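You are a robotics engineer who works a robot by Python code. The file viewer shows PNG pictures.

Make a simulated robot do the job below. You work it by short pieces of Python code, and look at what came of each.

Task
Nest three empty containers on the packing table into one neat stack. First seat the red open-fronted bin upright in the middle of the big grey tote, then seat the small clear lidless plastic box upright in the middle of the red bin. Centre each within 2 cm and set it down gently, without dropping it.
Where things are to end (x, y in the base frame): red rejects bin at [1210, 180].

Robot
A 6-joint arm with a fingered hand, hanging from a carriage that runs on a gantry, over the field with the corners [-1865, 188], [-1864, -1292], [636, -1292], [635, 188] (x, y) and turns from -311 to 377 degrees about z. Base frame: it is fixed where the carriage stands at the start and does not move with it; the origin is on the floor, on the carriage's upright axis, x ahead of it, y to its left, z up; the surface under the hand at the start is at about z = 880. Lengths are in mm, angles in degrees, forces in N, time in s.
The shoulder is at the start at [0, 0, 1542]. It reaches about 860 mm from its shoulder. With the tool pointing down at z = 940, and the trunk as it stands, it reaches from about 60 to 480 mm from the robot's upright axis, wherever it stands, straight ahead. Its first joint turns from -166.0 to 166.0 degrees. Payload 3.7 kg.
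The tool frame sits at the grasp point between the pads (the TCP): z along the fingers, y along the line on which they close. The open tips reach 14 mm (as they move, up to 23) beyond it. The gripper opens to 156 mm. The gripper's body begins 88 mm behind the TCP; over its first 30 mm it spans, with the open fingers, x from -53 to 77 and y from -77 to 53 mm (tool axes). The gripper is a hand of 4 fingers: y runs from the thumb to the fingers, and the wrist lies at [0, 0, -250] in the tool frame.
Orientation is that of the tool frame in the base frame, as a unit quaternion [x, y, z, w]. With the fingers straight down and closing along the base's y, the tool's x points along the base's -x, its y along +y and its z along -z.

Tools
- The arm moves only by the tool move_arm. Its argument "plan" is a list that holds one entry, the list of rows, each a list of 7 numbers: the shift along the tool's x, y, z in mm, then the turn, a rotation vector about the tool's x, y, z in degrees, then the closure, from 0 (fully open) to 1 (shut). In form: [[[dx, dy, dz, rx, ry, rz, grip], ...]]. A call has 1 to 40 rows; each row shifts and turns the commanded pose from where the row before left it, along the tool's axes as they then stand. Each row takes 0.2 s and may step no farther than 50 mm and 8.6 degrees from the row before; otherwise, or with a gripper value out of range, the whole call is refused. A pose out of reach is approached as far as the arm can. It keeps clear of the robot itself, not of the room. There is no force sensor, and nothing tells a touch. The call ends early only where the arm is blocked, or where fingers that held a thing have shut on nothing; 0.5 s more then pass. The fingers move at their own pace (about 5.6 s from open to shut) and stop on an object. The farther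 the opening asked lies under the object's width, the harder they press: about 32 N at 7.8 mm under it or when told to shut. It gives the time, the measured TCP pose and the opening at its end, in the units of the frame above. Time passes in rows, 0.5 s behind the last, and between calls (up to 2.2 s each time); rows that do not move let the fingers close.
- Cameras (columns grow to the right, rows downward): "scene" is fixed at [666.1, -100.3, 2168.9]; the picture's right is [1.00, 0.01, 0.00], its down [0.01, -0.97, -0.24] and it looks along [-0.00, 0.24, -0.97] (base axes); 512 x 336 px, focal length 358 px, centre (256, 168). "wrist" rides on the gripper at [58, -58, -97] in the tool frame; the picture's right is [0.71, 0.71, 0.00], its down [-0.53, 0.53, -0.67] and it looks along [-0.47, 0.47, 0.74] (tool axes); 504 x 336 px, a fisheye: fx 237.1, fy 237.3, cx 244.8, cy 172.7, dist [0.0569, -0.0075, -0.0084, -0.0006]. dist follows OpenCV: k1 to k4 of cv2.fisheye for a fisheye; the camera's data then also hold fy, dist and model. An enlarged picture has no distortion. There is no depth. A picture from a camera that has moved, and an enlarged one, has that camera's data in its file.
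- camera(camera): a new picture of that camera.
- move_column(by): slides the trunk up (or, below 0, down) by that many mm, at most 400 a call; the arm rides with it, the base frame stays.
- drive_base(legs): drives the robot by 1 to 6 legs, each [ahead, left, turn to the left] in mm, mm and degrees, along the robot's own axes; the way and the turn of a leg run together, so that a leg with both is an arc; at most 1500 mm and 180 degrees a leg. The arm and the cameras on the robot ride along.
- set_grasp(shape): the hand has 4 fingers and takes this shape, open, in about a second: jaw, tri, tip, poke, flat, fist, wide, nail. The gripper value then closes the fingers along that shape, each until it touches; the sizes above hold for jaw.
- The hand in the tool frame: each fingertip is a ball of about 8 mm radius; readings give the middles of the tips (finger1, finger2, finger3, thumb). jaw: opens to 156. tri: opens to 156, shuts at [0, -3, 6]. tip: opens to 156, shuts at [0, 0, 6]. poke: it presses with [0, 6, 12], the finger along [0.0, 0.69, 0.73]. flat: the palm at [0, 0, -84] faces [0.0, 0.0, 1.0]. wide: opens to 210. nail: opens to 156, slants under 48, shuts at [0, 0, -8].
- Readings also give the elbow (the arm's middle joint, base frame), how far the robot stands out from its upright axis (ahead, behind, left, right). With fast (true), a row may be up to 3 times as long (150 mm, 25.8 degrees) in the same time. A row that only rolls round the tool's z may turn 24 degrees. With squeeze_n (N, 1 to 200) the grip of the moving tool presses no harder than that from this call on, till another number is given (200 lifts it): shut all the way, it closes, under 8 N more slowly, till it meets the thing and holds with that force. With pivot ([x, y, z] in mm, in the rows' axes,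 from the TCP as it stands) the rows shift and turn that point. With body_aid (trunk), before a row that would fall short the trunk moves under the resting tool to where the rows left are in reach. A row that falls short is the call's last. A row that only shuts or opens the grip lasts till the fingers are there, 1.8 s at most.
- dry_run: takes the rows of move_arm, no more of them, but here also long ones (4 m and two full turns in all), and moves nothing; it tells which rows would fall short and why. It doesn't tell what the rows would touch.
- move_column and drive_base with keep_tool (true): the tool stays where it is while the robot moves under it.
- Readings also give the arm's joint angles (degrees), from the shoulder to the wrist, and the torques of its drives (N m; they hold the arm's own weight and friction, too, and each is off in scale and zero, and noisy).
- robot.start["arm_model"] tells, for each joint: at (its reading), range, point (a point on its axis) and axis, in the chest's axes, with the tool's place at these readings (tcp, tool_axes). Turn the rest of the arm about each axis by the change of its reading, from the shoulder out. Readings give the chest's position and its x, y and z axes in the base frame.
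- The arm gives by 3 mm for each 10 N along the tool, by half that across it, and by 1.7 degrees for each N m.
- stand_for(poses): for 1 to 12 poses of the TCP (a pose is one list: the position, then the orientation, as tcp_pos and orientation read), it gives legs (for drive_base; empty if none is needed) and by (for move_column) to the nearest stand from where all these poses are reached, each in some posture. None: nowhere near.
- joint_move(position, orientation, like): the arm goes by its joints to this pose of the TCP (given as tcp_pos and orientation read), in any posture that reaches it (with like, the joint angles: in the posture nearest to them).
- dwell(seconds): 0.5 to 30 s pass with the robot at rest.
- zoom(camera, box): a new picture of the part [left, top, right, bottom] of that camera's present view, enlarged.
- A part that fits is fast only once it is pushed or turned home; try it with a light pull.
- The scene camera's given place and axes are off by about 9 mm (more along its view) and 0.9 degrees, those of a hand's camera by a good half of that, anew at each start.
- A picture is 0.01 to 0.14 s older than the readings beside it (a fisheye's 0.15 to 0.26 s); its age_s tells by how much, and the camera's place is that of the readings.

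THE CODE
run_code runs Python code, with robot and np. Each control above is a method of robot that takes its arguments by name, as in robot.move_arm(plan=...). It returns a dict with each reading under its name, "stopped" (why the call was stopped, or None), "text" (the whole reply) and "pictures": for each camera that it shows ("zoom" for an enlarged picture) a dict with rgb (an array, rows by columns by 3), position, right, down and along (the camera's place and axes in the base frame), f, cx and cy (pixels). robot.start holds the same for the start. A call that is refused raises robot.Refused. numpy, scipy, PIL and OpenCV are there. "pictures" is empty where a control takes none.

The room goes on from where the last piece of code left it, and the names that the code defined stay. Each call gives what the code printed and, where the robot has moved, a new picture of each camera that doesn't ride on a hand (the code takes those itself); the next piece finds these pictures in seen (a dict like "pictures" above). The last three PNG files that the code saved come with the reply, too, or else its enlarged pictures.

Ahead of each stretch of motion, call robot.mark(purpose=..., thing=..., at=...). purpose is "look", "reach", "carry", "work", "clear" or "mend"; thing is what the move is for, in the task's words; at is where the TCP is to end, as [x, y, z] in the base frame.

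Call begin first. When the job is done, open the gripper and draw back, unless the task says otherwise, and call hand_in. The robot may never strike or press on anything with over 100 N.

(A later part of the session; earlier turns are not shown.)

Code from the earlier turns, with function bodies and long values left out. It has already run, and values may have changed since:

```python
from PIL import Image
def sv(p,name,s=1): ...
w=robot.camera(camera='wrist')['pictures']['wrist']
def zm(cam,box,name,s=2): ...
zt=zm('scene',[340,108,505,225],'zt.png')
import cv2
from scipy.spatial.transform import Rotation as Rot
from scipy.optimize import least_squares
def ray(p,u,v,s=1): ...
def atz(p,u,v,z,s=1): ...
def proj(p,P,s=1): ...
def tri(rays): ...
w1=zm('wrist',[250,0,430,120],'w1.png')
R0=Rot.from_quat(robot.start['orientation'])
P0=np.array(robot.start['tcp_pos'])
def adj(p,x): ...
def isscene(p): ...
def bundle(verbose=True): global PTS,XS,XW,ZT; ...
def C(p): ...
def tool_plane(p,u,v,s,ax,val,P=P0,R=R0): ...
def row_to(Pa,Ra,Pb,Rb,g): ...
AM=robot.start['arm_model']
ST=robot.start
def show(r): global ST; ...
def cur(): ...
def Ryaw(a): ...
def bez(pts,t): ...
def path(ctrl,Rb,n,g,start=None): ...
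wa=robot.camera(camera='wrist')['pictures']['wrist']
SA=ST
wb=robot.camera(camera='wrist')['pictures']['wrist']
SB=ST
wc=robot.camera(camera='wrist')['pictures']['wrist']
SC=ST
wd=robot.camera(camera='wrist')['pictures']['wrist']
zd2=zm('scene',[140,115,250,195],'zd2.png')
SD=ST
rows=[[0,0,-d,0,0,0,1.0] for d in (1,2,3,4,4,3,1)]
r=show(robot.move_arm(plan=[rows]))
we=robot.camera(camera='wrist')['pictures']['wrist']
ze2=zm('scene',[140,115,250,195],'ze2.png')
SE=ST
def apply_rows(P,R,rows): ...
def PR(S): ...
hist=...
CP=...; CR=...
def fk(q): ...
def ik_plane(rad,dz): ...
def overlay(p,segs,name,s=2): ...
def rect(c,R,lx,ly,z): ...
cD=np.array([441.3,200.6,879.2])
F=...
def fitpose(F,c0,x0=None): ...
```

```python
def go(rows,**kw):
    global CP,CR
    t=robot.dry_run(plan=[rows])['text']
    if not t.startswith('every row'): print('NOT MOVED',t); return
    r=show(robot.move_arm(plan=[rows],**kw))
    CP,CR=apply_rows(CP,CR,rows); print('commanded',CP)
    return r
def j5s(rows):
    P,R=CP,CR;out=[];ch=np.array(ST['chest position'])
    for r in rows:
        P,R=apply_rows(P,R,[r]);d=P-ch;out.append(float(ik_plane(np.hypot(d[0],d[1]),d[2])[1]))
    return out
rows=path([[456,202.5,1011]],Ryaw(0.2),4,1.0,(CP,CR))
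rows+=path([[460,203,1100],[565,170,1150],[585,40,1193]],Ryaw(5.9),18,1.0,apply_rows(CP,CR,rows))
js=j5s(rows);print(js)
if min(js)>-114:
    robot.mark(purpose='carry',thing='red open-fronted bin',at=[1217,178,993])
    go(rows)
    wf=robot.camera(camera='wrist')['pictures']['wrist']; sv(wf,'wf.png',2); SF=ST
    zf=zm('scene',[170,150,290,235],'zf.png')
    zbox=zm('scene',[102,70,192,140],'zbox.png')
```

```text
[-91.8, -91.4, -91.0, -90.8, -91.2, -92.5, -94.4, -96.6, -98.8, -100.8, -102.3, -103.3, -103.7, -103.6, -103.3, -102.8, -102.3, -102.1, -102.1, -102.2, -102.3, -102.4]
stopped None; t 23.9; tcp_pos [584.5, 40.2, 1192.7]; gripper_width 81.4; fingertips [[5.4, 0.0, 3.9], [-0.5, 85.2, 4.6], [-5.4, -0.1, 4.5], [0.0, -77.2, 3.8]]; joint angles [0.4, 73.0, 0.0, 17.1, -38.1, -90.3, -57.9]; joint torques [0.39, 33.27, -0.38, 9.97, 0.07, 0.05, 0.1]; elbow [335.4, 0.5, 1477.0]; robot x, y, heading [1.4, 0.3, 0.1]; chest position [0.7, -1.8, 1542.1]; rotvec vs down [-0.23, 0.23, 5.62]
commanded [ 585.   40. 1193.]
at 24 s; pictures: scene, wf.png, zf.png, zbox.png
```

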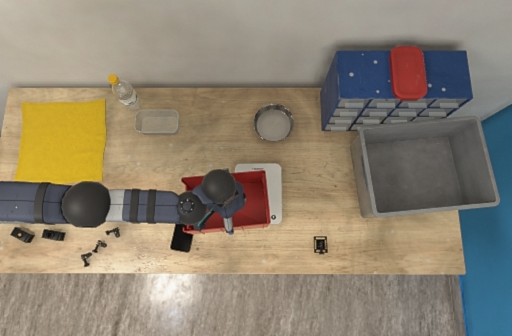

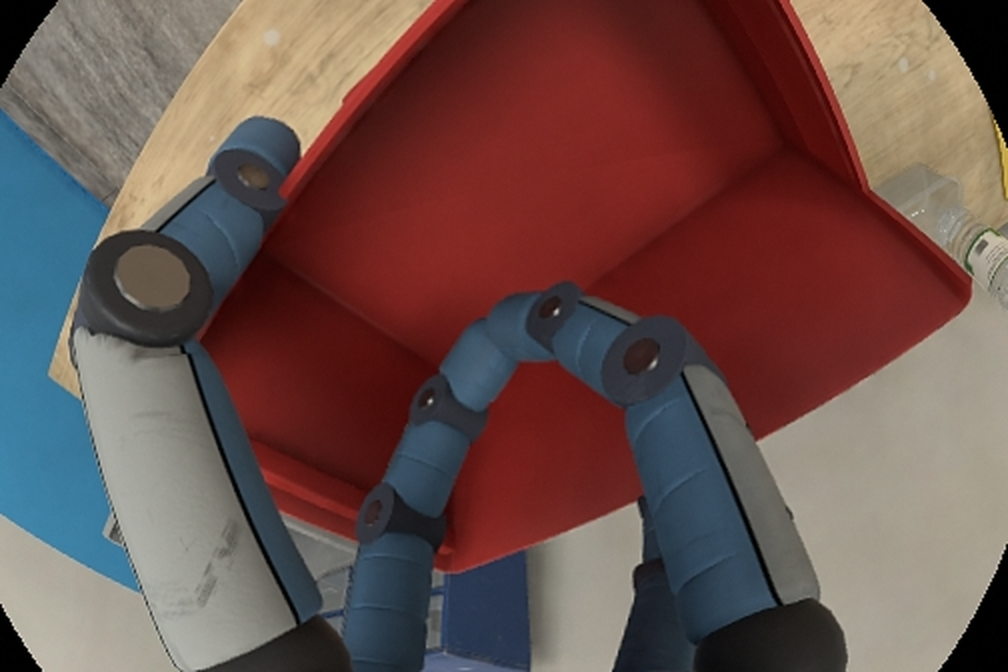

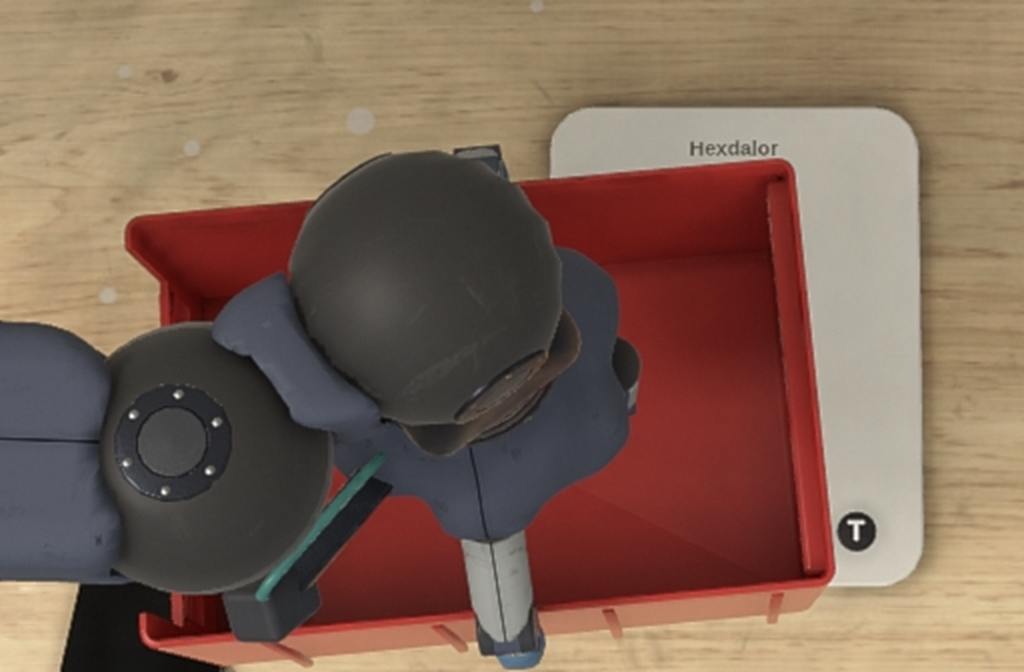

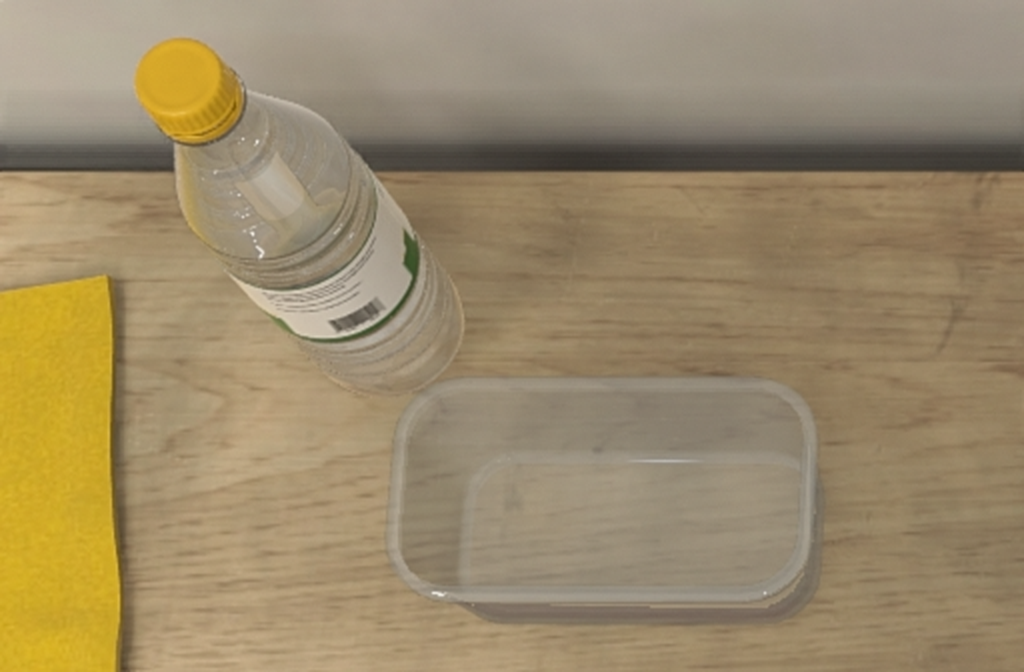

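```python
Rz=lambda a:Rot.from_euler('z',a,degrees=True)
TC=np.array([1212.3,183.9,879.2])
segs=rect(TC,Rz(5.7),401,301,170)+rect(TC,Rz(5.7),372,272,0)
overlay(w,segs,'o1.png',4); Image.open('o1.png').crop((0,680,500,1344)).save('o1.png')
overlay(zt,segs,'o2.png')
F2=[(F[0][0],wf,(448,572)),(F[1][0],wf,(970,297)),(F[2][0],wf,(785,147)),(F[3][0],zf,(790,163)),(F[4][0],zf,(832,580)),(F[5][0],zf,(144,646)),(F[6][0],zf,(773,622))]
xb=fitpose(F2,cD,np.array([580,45,1083,0,0,5.7]))
print('expected',np.array(SF['tcp_pos'])+(PR(SF)[1]*PR(SE)[1].inv()).apply([-5.5,5.9,-109.4]))
```

```text
pose [ 577.5   40.3 1084.2   -1.6    0.4    5.3] res [-0.6  0.3  1.2 -0.4 -2.6 -1.9 -0.2 -0.7  4.9  3.5 -0.5 -2.4 -1.3 -2.2]
expected [ 577.2   44.1 1083.3]
at 24 s; pictures: o1.png, o2.png
```

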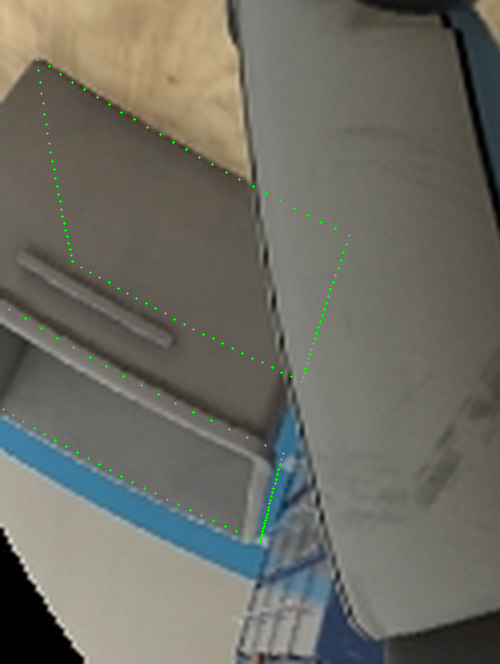

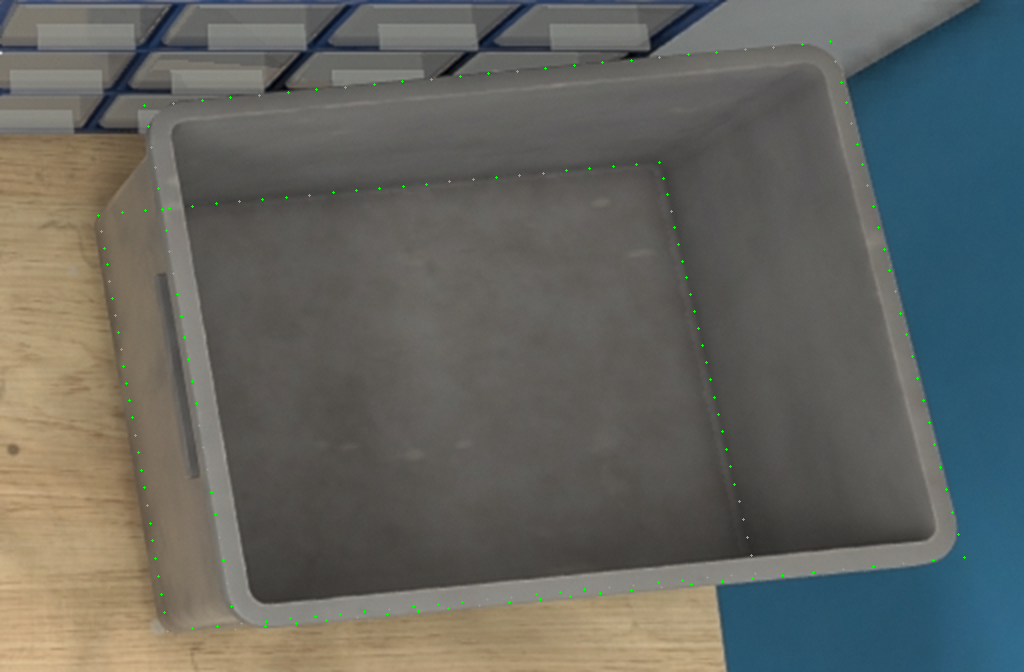

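```python
def drive(legs):
    global CP,CR
    b0=np.array(ST['robot x, y, heading'])
    r=show(robot.drive_base(legs=legs)); b1=np.array(r['robot x, y, heading'])
    D=Rz(b1[2]-b0[2]); CP=np.r_[b1[:2],0]+D.apply(CP-np.r_[b0[:2],0]); CR=D*CR; print('commanded',CP); return r
def column(by):
    global CP
    z0=ST['chest position'][2]; r=show(robot.move_column(by=by)); CP=CP+[0,0,r['chest position'][2]-z0]; print('commanded',CP); return r
robot.mark(purpose='carry',thing='red open-fronted bin',at=[1217,180,993])
r=drive([[632,139,0]]);print(r['text'])
wg=robot.camera(camera='wrist')['pictures']['wrist']; sv(wg,'wg.png',2); SG=ST
zg=zm('scene',[347,100,512,225],'zg.png')
```

```text
stopped None; t 27.4; tcp_pos [1200.6, 181.2, 1191.8]; gripper_width 81.5; fingertips [[5.4, 0.0, 3.9], [0.4, 83.0, 5.6], [-5.4, -0.1, 4.5], [0.1, -78.7, 3.6]]; joint angles [0.4, 73.0, 0.0, 17.1, -38.1, -90.3, -57.9]; joint torques [0.89, 33.17, -0.55, 9.85, 0.0, 0.16, 0.1]; elbow [952.9, 136.4, 1477.3]; robot x, y, heading [616.3, 139.6, 0.4]; chest position [616.8, 138.8, 1542.7]; rotvec vs down [-0.23, 0.23, 5.84]
commanded [1199.7  182.4 1193. ]
t: 27.4
tcp_pos: [1200.6, 181.2, 1191.8]
orientation: [-0.051, 0.999, -0.002, -0.002]
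gripper_width: 81.5
shape: wide
fingertips: [[5.4, 0.0, 3.9], [0.4, 83.0, 5.6], [-5.4, -0.1, 4.5], [0.1, -78.7, 3.6]]
joint angles: [0.4, 73.0, 0.0, 17.1, -38.1, -90.3, -57.9]
joint torques: [0.89, 33.17, -0.55, 9.85, 0.0, 0.16, 0.1]
elbow: [952.9, 136.4, 1477.3]
trunk travel left (down, up): [-610.0, 69.0]
robot x, y, heading: [616.3, 139.6, 0.4]
stands out: [640.0, 94.0, 136.0, 94.0]
chest position: [616.8, 138.8, 1542.7]
chest axes: [[1.0, 0.0031, -0.0003], [-0.0031, 1.0, 0.0], [0.0003, 0.0, 1.0]]
at 27 s; pictures: scene, wg.png, zg.png
```

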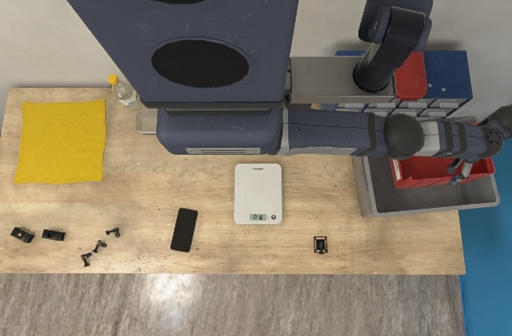

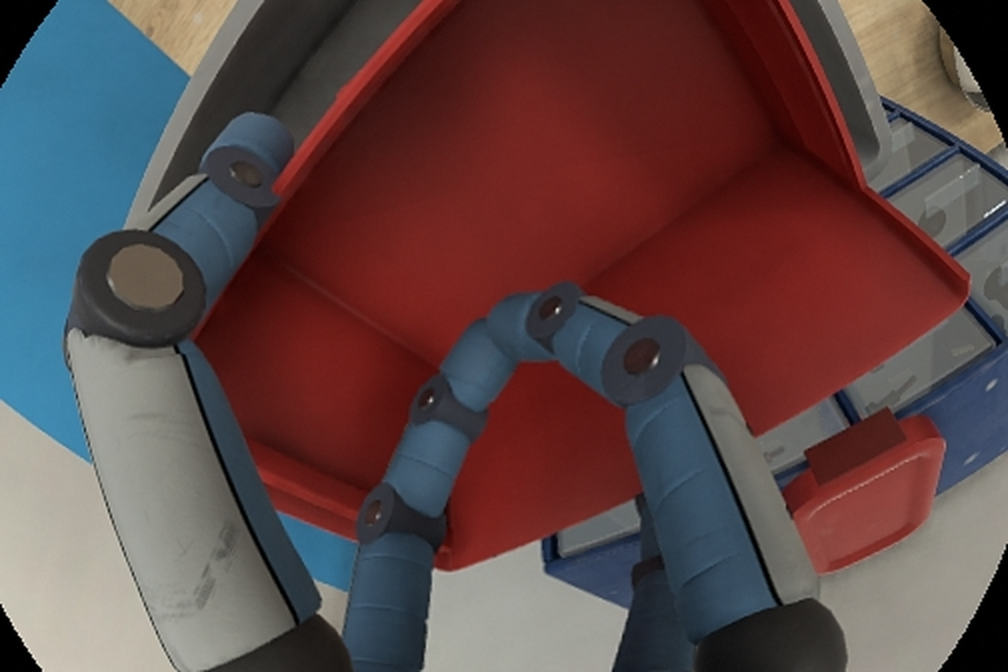

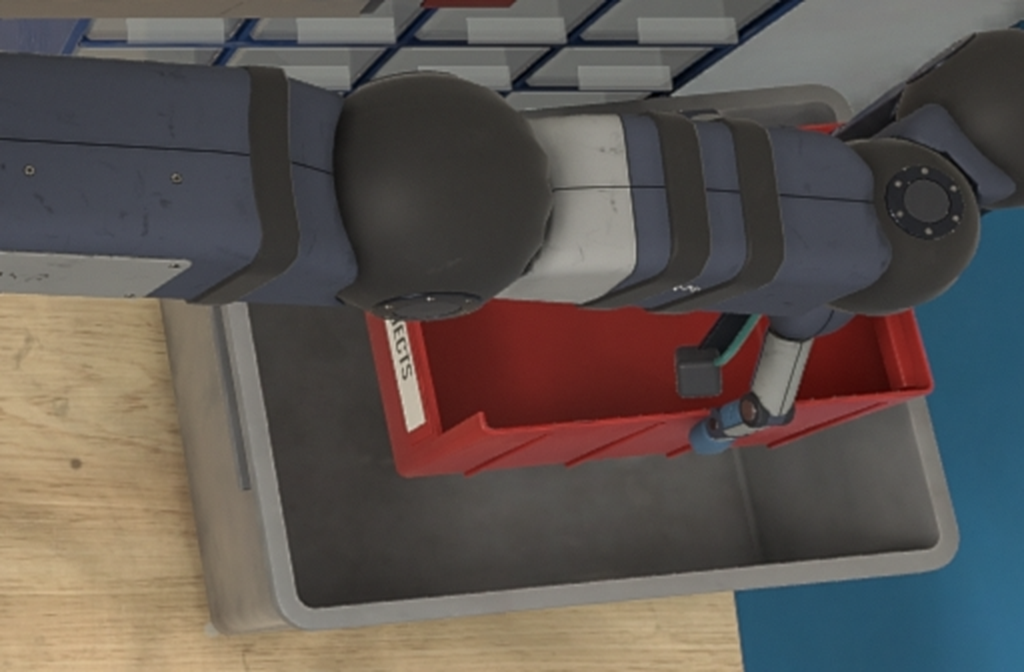

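```python
F3=[(F[0][0],wg,(447,570)),(F[1][0],wg,(969,295)),(F[2][0],wg,(784,145))]
xb=fitpose(F3,cD,np.array([1195,183,1083,0,0,5.7]))
F3+=[(F[4][0],zg,(931,390)),(F[5][0],zg,(488,431))]
xb2=fitpose(F3,cD,np.array([1195,183,1083,0,0,5.7]))
ex=np.array(SG['tcp_pos'])+(PR(SG)[1]*PR(SE)[1].inv()).apply([-5.5,5.9-1.9,-109.4]);print('expected',ex)
Rb=Rot.from_rotvec(np.radians(xb[3:]))
bs=rect(xb[:3],Rb,233.6,149.5,124.3)+rect(xb[:3]+Rb.apply([2,0,0]),Rb,225,142,0)
overlay(wg,segs+bs,'o1.png'); overlay(zg,segs+bs,'o2.png')
```

```text
pose [1197.7  185.1 1080.3    0.9    2.     7.7] res [-0.  0. -0.  0. -0.  0.]
pose [1194.5  184.2 1080.2   -0.3    0.8    5.6] res [ 0.5 -1.5  0.6 -1.   0.2  2.   2.6  0.6 -0.1 -0.7]
expected [1193.5  183.2 1082.4]
at 27 s; pictures: o1.png, o2.png
```

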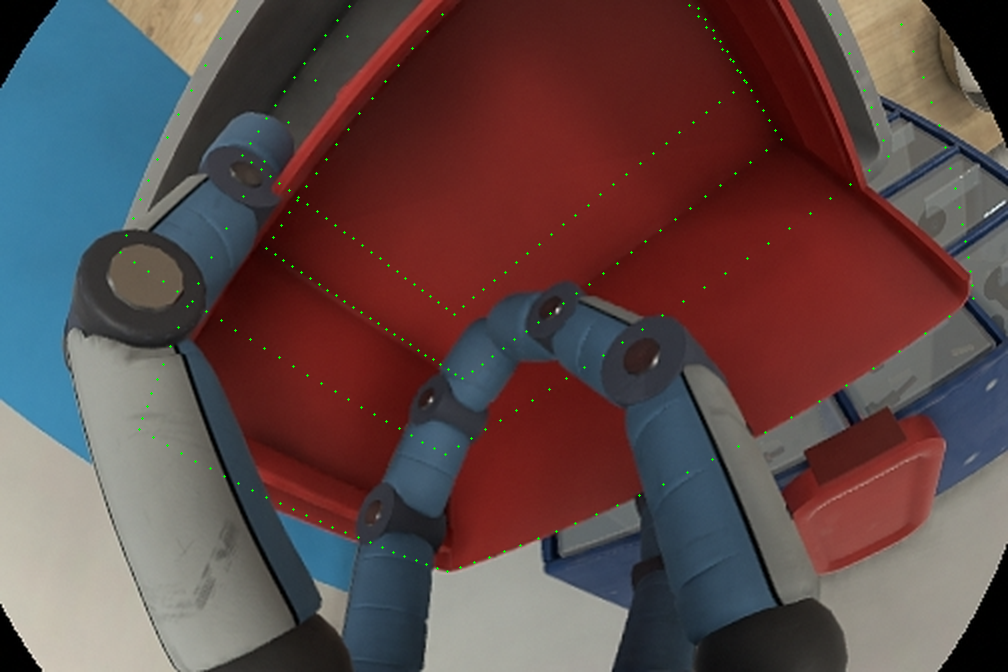

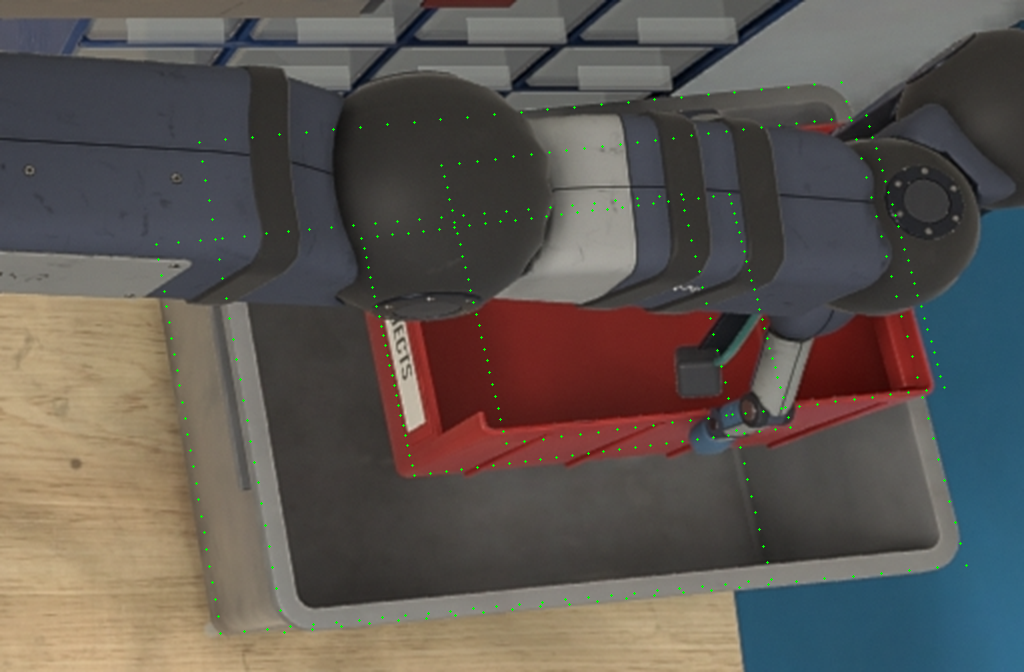

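```python
robot.mark(purpose='carry',thing='red open-fronted bin',at=[1217,181,993])
drive([[17,0,0]])
column(-170)
wh=robot.camera(camera='wrist')['pictures']['wrist']; SH=ST
zh=zm('scene',[347,100,512,225],'zh.png')
ex=np.array(SH['tcp_pos'])+(PR(SH)[1]*PR(SE)[1].inv()).apply([-5.5,4,-110]);print('expected',ex)
bs=rect(ex,Rz(5.7),233.6,149.5,124.3)+rect(ex+[2,0,0],Rz(5.7),225,142,0)
overlay(wh,segs+bs,'o1.png'); overlay(zh,segs+bs,'o2.png')
```

```text
stopped None; t 28.3; tcp_pos [1218.6, 180.8, 1190.9]; gripper_width 81.5; fingertips [[5.4, 0.0, 3.9], [0.4, 83.0, 5.6], [-5.4, -0.1, 4.5], [0.1, -78.7, 3.6]]; joint angles [0.4, 72.9, 0.0, 17.2, -38.1, -90.3, -57.9]; joint torques [0.44, 33.78, -0.49, 9.8, 0.01, 0.16, 0.09]; elbow [969.7, 137.4, 1476.2]; robot x, y, heading [632.5, 141.3, 0.1]; chest position [634.6, 139.2, 1542.6]; rotvec vs down [-0.23, 0.23, 5.84]
commanded [1216.1  181.  1193. ]
stopped None; t 31.0; tcp_pos [1219.3, 180.5, 1022.8]; gripper_width 81.5; fingertips [[5.4, 0.0, 3.9], [0.4, 83.0, 5.6], [-5.4, -0.1, 4.5], [0.1, -78.7, 3.6]]; joint angles [0.4, 72.7, 0.0, 17.4, -38.6, -90.3, -57.5]; joint torques [0.41, 33.17, -0.34, 9.73, 0.23, 0.17, 0.03]; elbow [968.4, 134.2, 1305.5]; robot x, y, heading [632.3, 141.3, 0.1]; chest position [634.5, 137.2, 1375.4]; rotvec vs down [-0.23, 0.23, 5.84]
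commanded [1216.1  181.  1025.8]
expected [1212.2  182.5  912.8]
at 31 s; pictures: scene, zh.png, o1.png, o2.png
```

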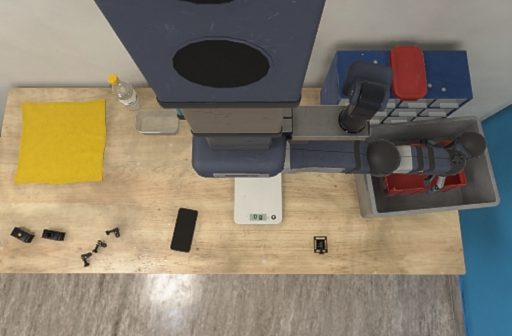

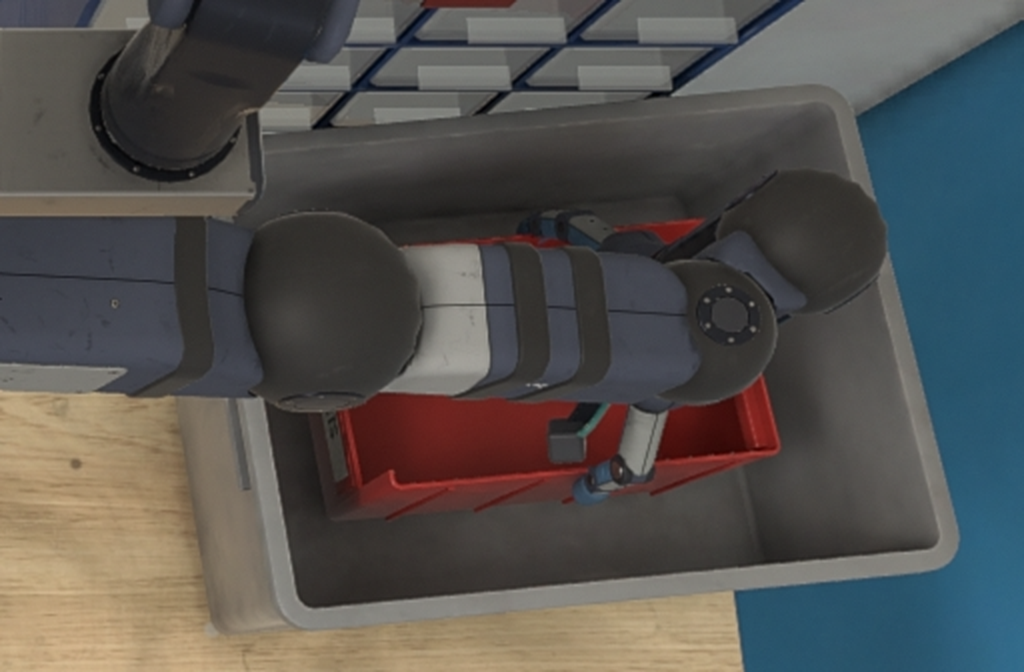

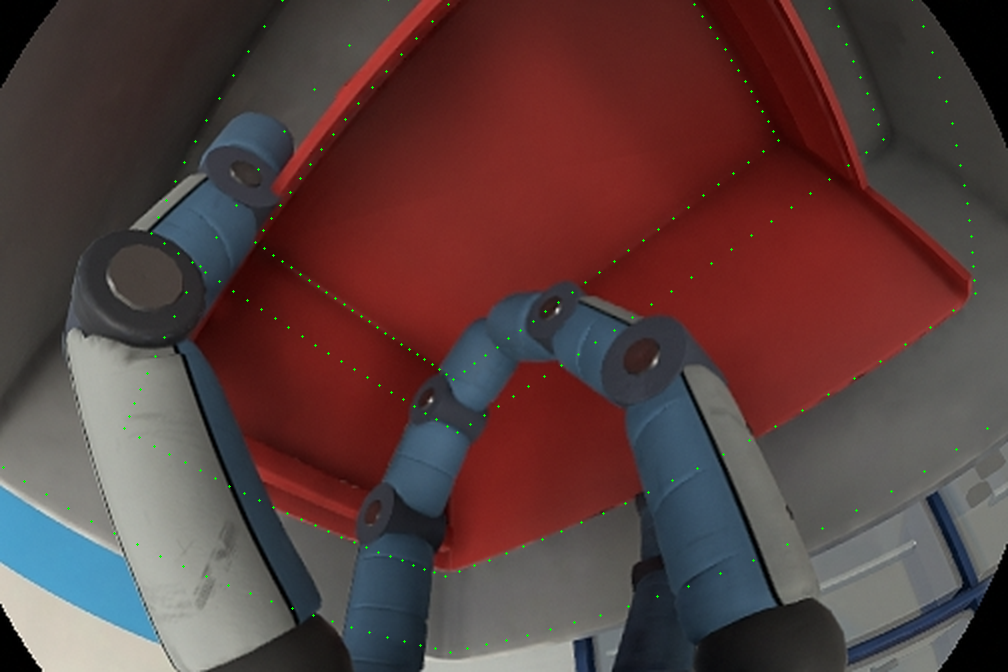

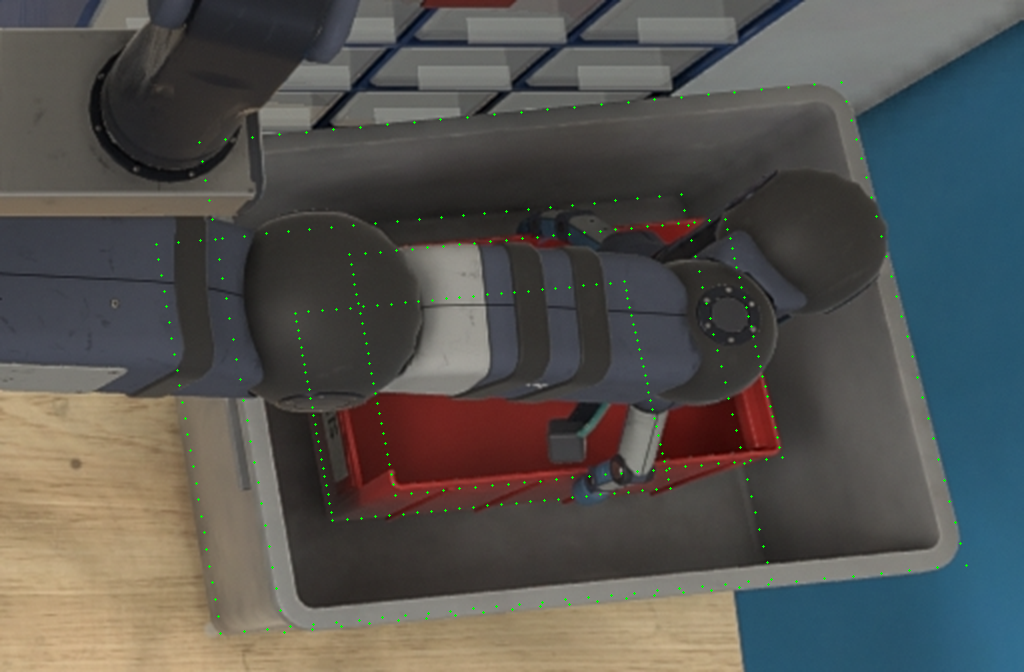

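```python
CP=np.array(ST['tcp_pos'])+[0,0,1.0]
robot.mark(purpose='carry',thing='red open-fronted bin',at=[1219,181,992])
rows=path([CP+[-0.5,0.5,-31.5]],CR,10,1.0,(CP,CR))
go(rows)
wi=robot.camera(camera='wrist')['pictures']['wrist']; SI=ST; sv(wi,'wi.png',2)
zi=zm('scene',[347,100,512,225],'zi.png')
def shift(p,q,u,v,h=14):
    a=cv2.resize(p['rgb'].astype('uint8'),None,fx=4,fy=4,interpolation=cv2.INTER_CUBIC);b=cv2.resize(q['rgb'].astype('uint8'),None,fx=4,fy=4,interpolation=cv2.INTER_CUBIC)
    u,v,h=2*u,2*v,2*h;m=cv2.matchTemplate(b[v-2*h:v+2*h,u-2*h:u+2*h],a[v-h:v+h,u-h:u+h],cv2.TM_CCOEFF_NORMED)
    _,mx,_,l=cv2.minMaxLoc(m);return (l[0]-h)/2,(l[1]-h)/2,round(mx,2)
print([shift(wh,wi,*q) for q in [(450,565),(965,290),(865,188),(247,174)]])
```

```text
stopped None; t 33.3; tcp_pos [1220.6, 180.3, 994.5]; gripper_width 81.4; fingertips [[5.4, 0.0, 3.9], [0.4, 83.0, 4.9], [-5.4, -0.1, 4.5], [0.1, -78.7, 3.6]]; joint angles [-0.6, 69.0, 0.0, 19.6, -25.9, -88.4, -69.2]; joint torques [-0.42, 23.11, -0.64, 5.13, 0.04, 0.73, 0.15]; elbow [964.1, 141.9, 1285.7]; robot x, y, heading [632.3, 141.3, 0.1]; chest position [635.0, 136.9, 1375.5]; rotvec vs down [0.69, -0.23, 5.84]
commanded [1218.8  181.   992.3]
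[(1.5, 1.5, 0.97), (3.0, -2.5, 0.98), (1.5, -3.0, 0.96), (0.0, 0.0, 0.97)]
at 33 s; pictures: scene, wi.png, zi.png
```

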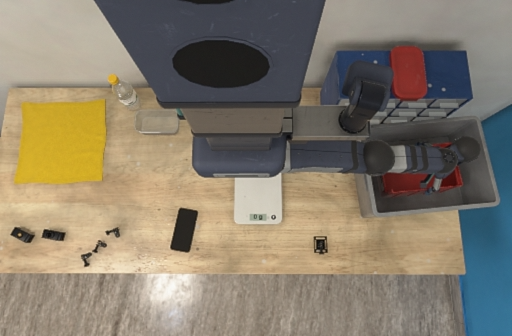

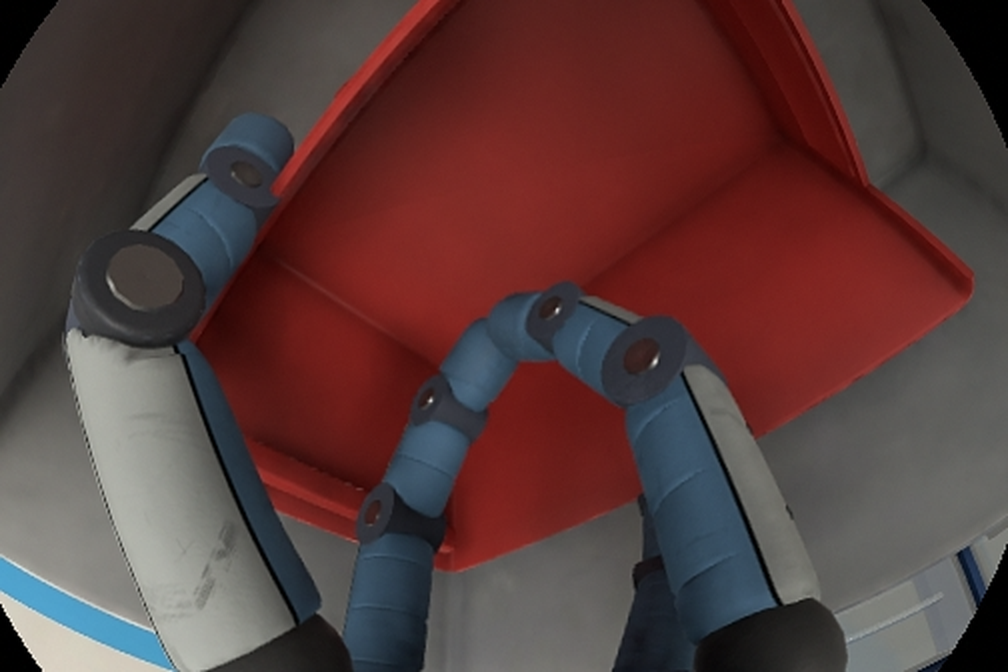

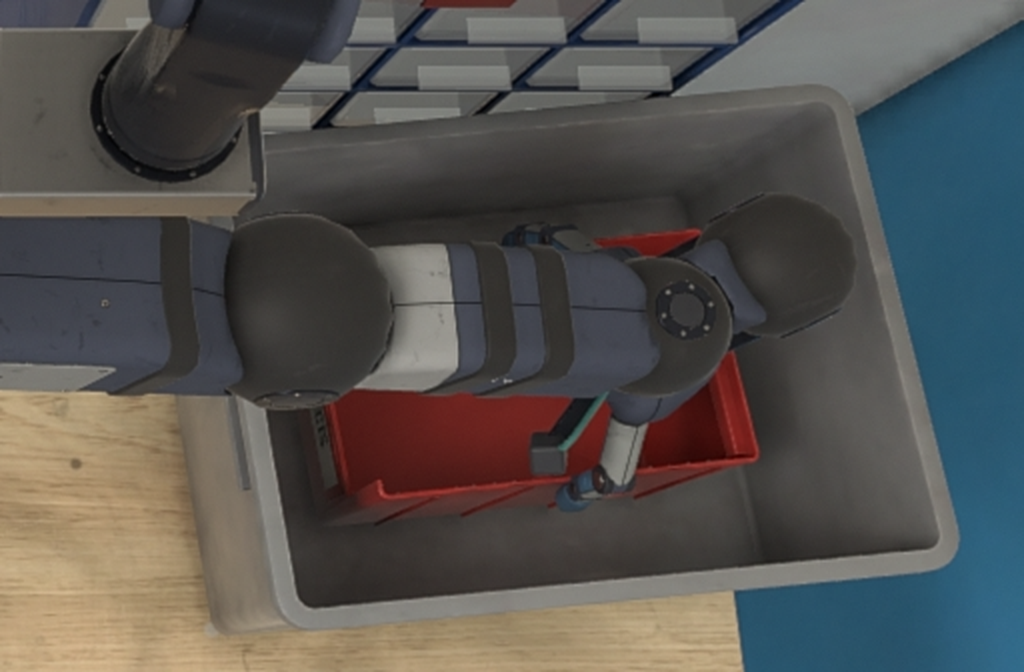

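```python
def sd_rr(q,hx,hy,r):
    d=np.abs(q)-[hx-r,hy-r]; return np.linalg.norm(np.maximum(d,0))+min(max(d),0)-r
ptsS=[(470,378),(600,377),(740,376),(790,385),(812,410),(818,450),(815,510),(811,560),(793,588),(750,602),(600,602),(450,602),(412,590),(391,560),(388,520),(392,450),(400,418),(425,390)]
ptsW=[(88,690),(100,735),(150,790),(195,830),(240,840),(290,822),(380,750),(470,678),(700,490),(733,410),(725,340),(690,240),(665,185),(615,162),(560,177),(500,222),(400,322),(250,472),(130,592),(100,635)]
def fitrim(sets,x0,fix=None):
    def res(x):
        r=[sd_rr(Rz(-x[3]).apply(atz(C(p),u,v,x[2],2)-x[:3])[:2],*(x[4:] if fix is None else fix)) for p,pts in sets for u,v in pts]
        return np.array(r)
    o=least_squares(res,x0,loss='soft_l1');print(o.x,'rms',o.fun.std());return o.x
BX=fitrim([(zbox,ptsS),(w1,ptsW)],[325,400,940,0,74,44,20])
print('base',[atz(C(zbox),*q,881,2) for q in [(640,624),(640,455),(462,540),(824,540)]])
print('bottle base',[atz(C(zbox),*q,888,2) for q in [(465,320),(390,394)]],'cap',[atz(C(zbox),178,80,h,2) for h in (1090,1110,1130)])
print('bottle base wrist',[atz(C(w1),*q,890,2) for q in [(690,570),(770,380)]])
for nm,p,S,q in (('start',w,robot.start,[(788,155),(828,284)]),('a',wa,SA,[(815,146),(850,284)]),('b',wb,SB,[(673,221),(768,297)]),('c',wc,SC,[(783,164),(846,283)])):
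    print(nm,[tool_plane(p,*k,2,1,-9,*PR(S)) for k in q],S['fingertips'][0])
```

```text
[295.2 375.6 937.7   0.3  81.6  45.2  26.7] rms 0.8777763016465556
base [array([296.7, 339.9, 881. ]), array([292. , 410.8, 881. ]), array([223.7, 374.8, 881. ]), array([367.5, 375. , 881. ])]
bottle base [array([220. , 465.6, 888. ]), array([192.5, 433.8, 888. ])] cap [array([ 184.7,  465.3, 1090. ]), array([ 193.6,  454.8, 1110. ]), array([ 202.5,  444.4, 1130. ])]
bottle base wrist [array([215.1, 467.3, 890. ]), array([184. , 430.7, 890. ])]
start [array([ 80.4,  -9. , -19.4]), array([ 69.4,  -9. , -49.1])] [85.4, 0.6, 6.5]
a [array([ 82.8,  -9. , -24.2]), array([ 69.7,  -9. , -53.2])] [92.2, -0.2, 3.5]
b [array([ 53.1,  -9. , -12.1]), array([ 59.3,  -9. , -43.1])] [53.9, 1.0, 9.5]
c [array([ 76.5,  -9. , -21.4]), array([ 69.6,  -9. , -51.6])] [79.3, -0.3, 7.3]
at 33 s; pictures: none, as the robot has not moved
```

```python
robot.mark(purpose='clear',thing='red open-fronted bin',at=[1218,181,1095])
go([[0,0,0,0,0,0,0.21]]*3)
wj=robot.camera(camera='wrist')['pictures']['wrist']; SJ=ST; sv(wj,'wj.png',2)
zj=zm('scene',[347,100,512,225],'zj.png')
print('tips',PR(SJ)[1].apply(SJ['fingertips'])+PR(SJ)[0])
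```

```text
stopped None; t 39.8; tcp_pos [1217.5, 181.5, 992.0]; gripper_width 166.5; fingertips [[91.2, -0.3, 2.5], [-0.4, 91.7, 4.5], [-91.7, -0.5, 2.8], [0.0, -91.5, 2.8]]; joint angles [-1.0, 67.1, 0.0, 23.0, -25.1, -90.3, -69.5]; joint torques [0.83, 29.31, -0.5, 7.57, 0.1, 0.03, 0.09]; elbow [959.1, 148.2, 1276.3]; robot x, y, heading [632.3, 141.3, 0.1]; chest position [634.8, 137.3, 1375.3]; rotvec vs down [-0.11, 0.11, 5.84]
commanded [1218.8  181.   992.3]
tips [[1126.8  171.9  989.7]
 [1208.6  272.8  987.3]
 [1308.8  190.3  989. ]
 [1226.8   90.5  989.4]]
at 40 s; pictures: scene, wj.png, zj.png
```

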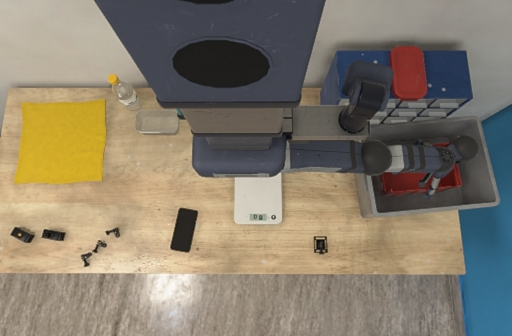

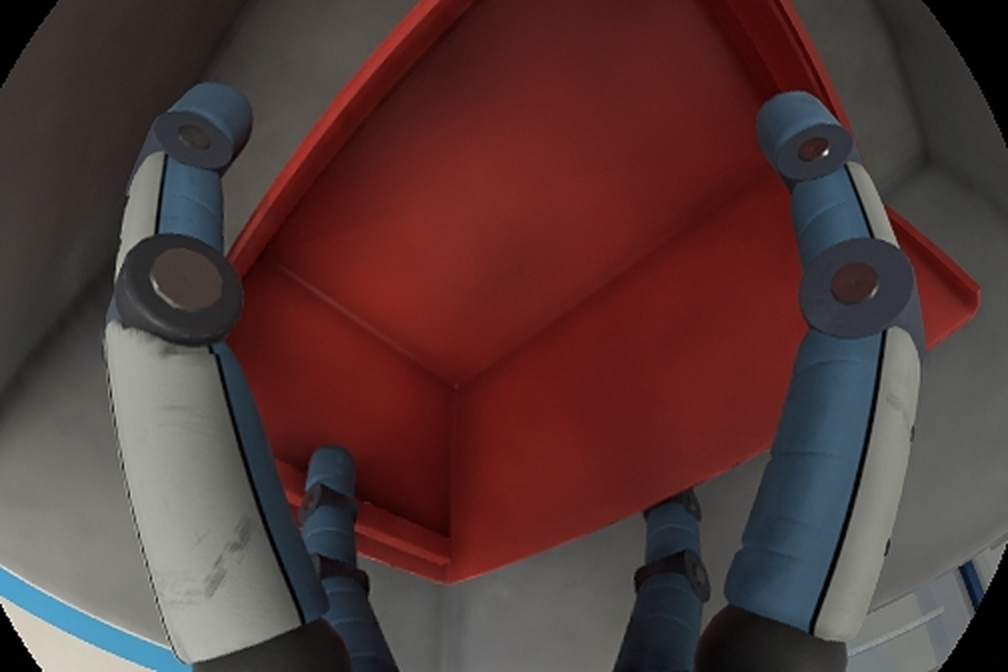

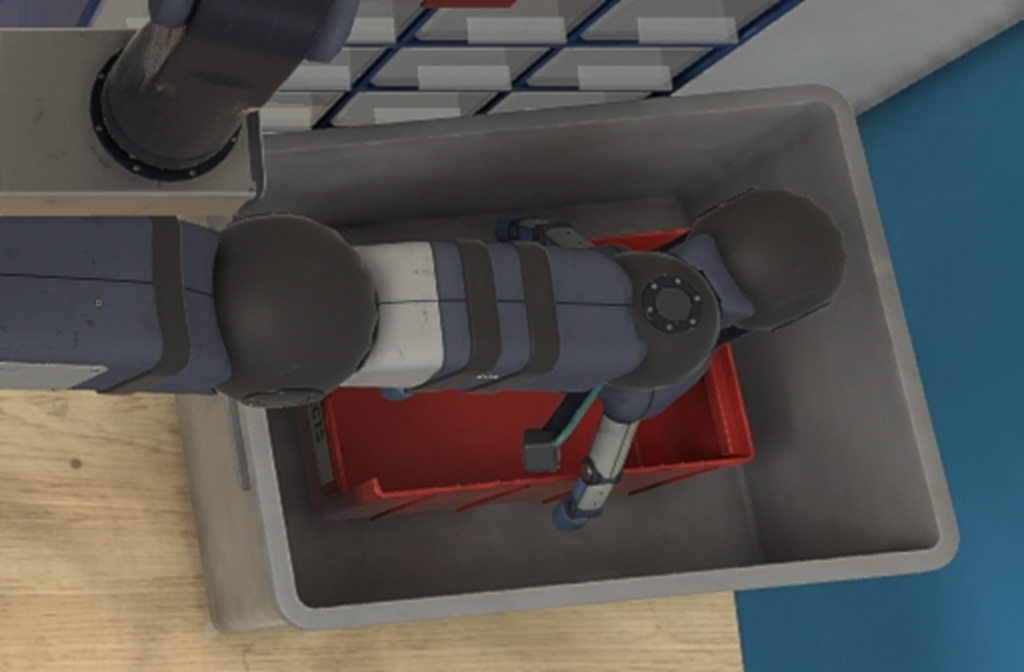

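```python
fb=atz(C(wa),451,328,882,2)+(cD-[440.6,201.1,879.2])
F4=[(F[0][0],wj,(448,583)),(F[1][0],wj,(979,308)),(fb,wj,(456,386)),(F[4][0],zj,(752,461)),(F[5][0],zj,(380,497))]
xb=fitpose(F4,cD,np.array([1211,183,884,0,0,5.7]))
tips=PR(SJ)[1].apply(SJ['fingertips'])+PR(SJ)[0]
print(Rz(-xb[5]).apply(tips-xb[:3]))
a2=zm('wrist',[120,200,240,310],'a2.png')
```

```text
pose [1212.7  185.3  884.1    0.     0.2    5.5] res [-1.  -0.3  0.2 -0.6  2.1  0.1  3.2  0.5 -0.6 -1.9]
[[-86.8  -5.1 105.6]
 [  4.2  87.5 103.3]
 [ 96.1  -4.1 104.9]
 [  5.  -95.7 105.3]]
at 40 s; pictures: a2.png
```

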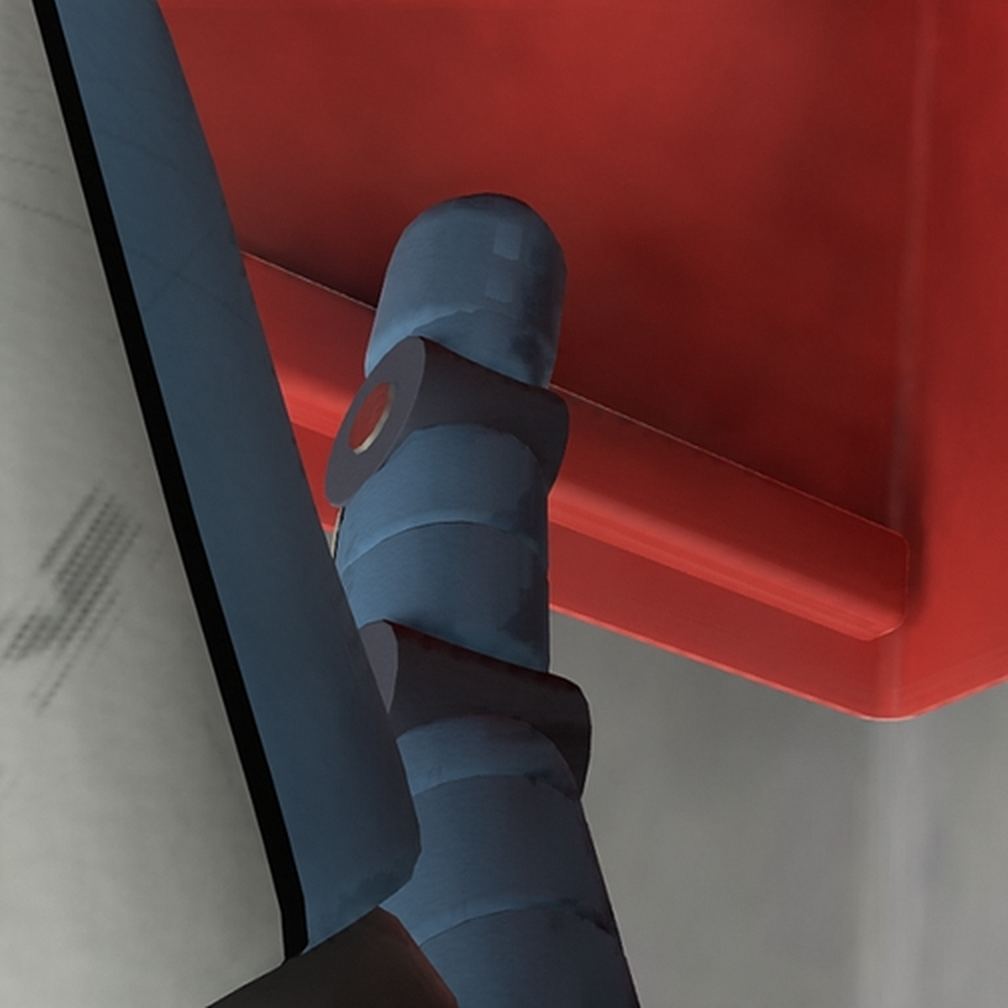

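```python
robot.mark(purpose='clear',thing='red open-fronted bin',at=[1218,181,1097])
column(105)
wk=robot.camera(camera='wrist')['pictures']['wrist']; SK=ST
BC=xb[:3].copy(); BY=xb[5]
bs=rect(BC,Rz(BY),233.6,149.5,124.3)+rect(BC+[2,0,0],Rz(BY),225,142,0)
overlay(wk,segs+bs,'o1.png')
```

```text
stopped None; t 41.7; tcp_pos [1218.2, 180.7, 1094.8]; gripper_width 165.6; fingertips [[91.2, -0.3, 2.5], [-0.3, 89.2, 4.4], [-91.7, -0.5, 2.8], [0.0, -91.5, 2.8]]; joint angles [-0.9, 67.4, 0.0, 22.7, -25.9, -90.3, -68.9]; joint torques [0.49, 31.26, -0.35, 8.67, 0.02, 0.06, 0.13]; elbow [962.0, 145.0, 1378.9]; robot x, y, heading [632.3, 141.3, 0.1]; chest position [634.7, 139.5, 1478.1]; rotvec vs down [-0.11, 0.23, 5.84]
commanded [1218.8  181.  1095.1]
at 42 s; pictures: scene, o1.png
```

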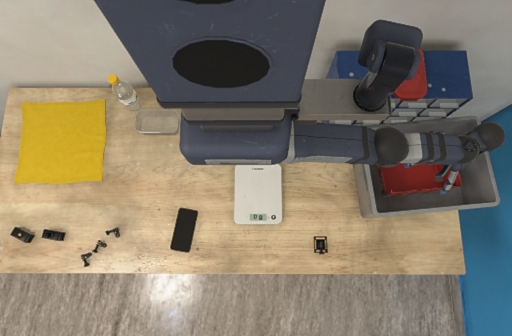

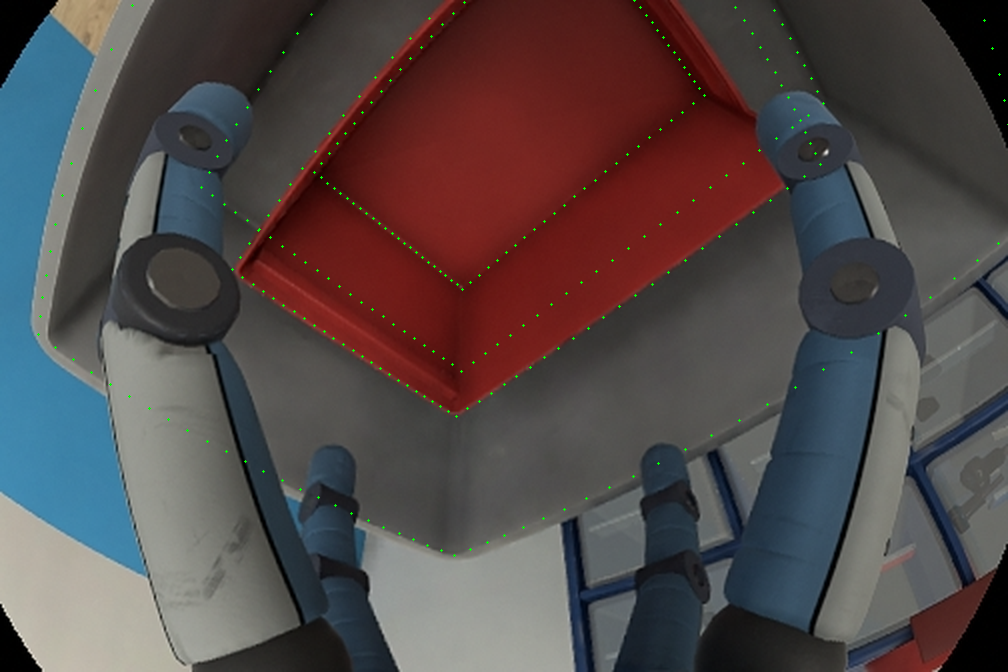

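```python
robot.mark(purpose='reach',thing='small clear lidless plastic box',at=[295,376,932])
drive([[-800,38,0]])
zl=zm('scene',[340,108,505,225],'zl.png')
print('CR tilt',np.degrees((CR*R0.inv()).as_rotvec()))
CP=np.array(ST['tcp_pos'])+[0.5,0,0.3]
CR=Ryaw(np.degrees((cur()[1]*R0.inv()).as_rotvec())[2]+0.1)
rows=path([[320,365,1080],[295.7,375.8,975]],Ryaw(-44.7),12,0.25,(CP,CR))
print(j5s(rows))
go(rows)
wl=robot.camera(camera='wrist')['pictures']['wrist']; SL=ST; sv(wl,'wl.png',2)
zl2=zm('scene',[102,75,202,150],'zl2.png')
```

```text
stopped None; t 46.1; tcp_pos [405.7, 215.6, 1096.7]; gripper_width 165.6; fingertips [[91.2, -0.3, 2.5], [-0.3, 89.2, 4.4], [-91.7, -0.5, 2.8], [0.0, -91.5, 2.8]]; joint angles [-0.9, 67.4, 0.0, 22.8, -26.0, -90.4, -68.8]; joint torques [0.4, 31.28, -0.53, 8.26, 0.21, 0.18, 0.01]; elbow [149.5, 179.3, 1377.2]; robot x, y, heading [-177.3, 174.2, -0.0]; chest position [-178.6, 174.3, 1477.3]; rotvec vs down [-0.23, 0.23, 5.84]
commanded [ 409.3  212.9 1095.1]
CR tilt [ 0.  -0.   5.8]
[-97.2, -100.0, -102.9, -105.0, -105.9, -105.5, -103.9, -101.5, -98.8, -96.2, -94.4, -93.7]
stopped None; t 49.0; tcp_pos [294.6, 376.0, 973.5]; gripper_width 154.6; fingertips [[86.0, -0.5, 6.1], [-0.3, 86.0, 6.5], [-86.2, 0.9, 5.9], [-0.6, -87.6, 6.0]]; joint angles [-18.1, 44.1, 0.0, 45.9, -36.6, -90.1, 9.6]; joint torques [0.6, 24.84, -0.56, 8.62, -0.03, 0.04, 0.05]; elbow [68.1, 256.3, 1258.3]; robot x, y, heading [-177.7, 174.2, -0.0]; chest position [-178.9, 174.3, 1477.3]; rotvec vs down [-0.12, 0.12, -44.67]
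commanded [295.7 375.8 975. ]
at 49 s; pictures: scene, zl.png, wl.png, zl2.png
```

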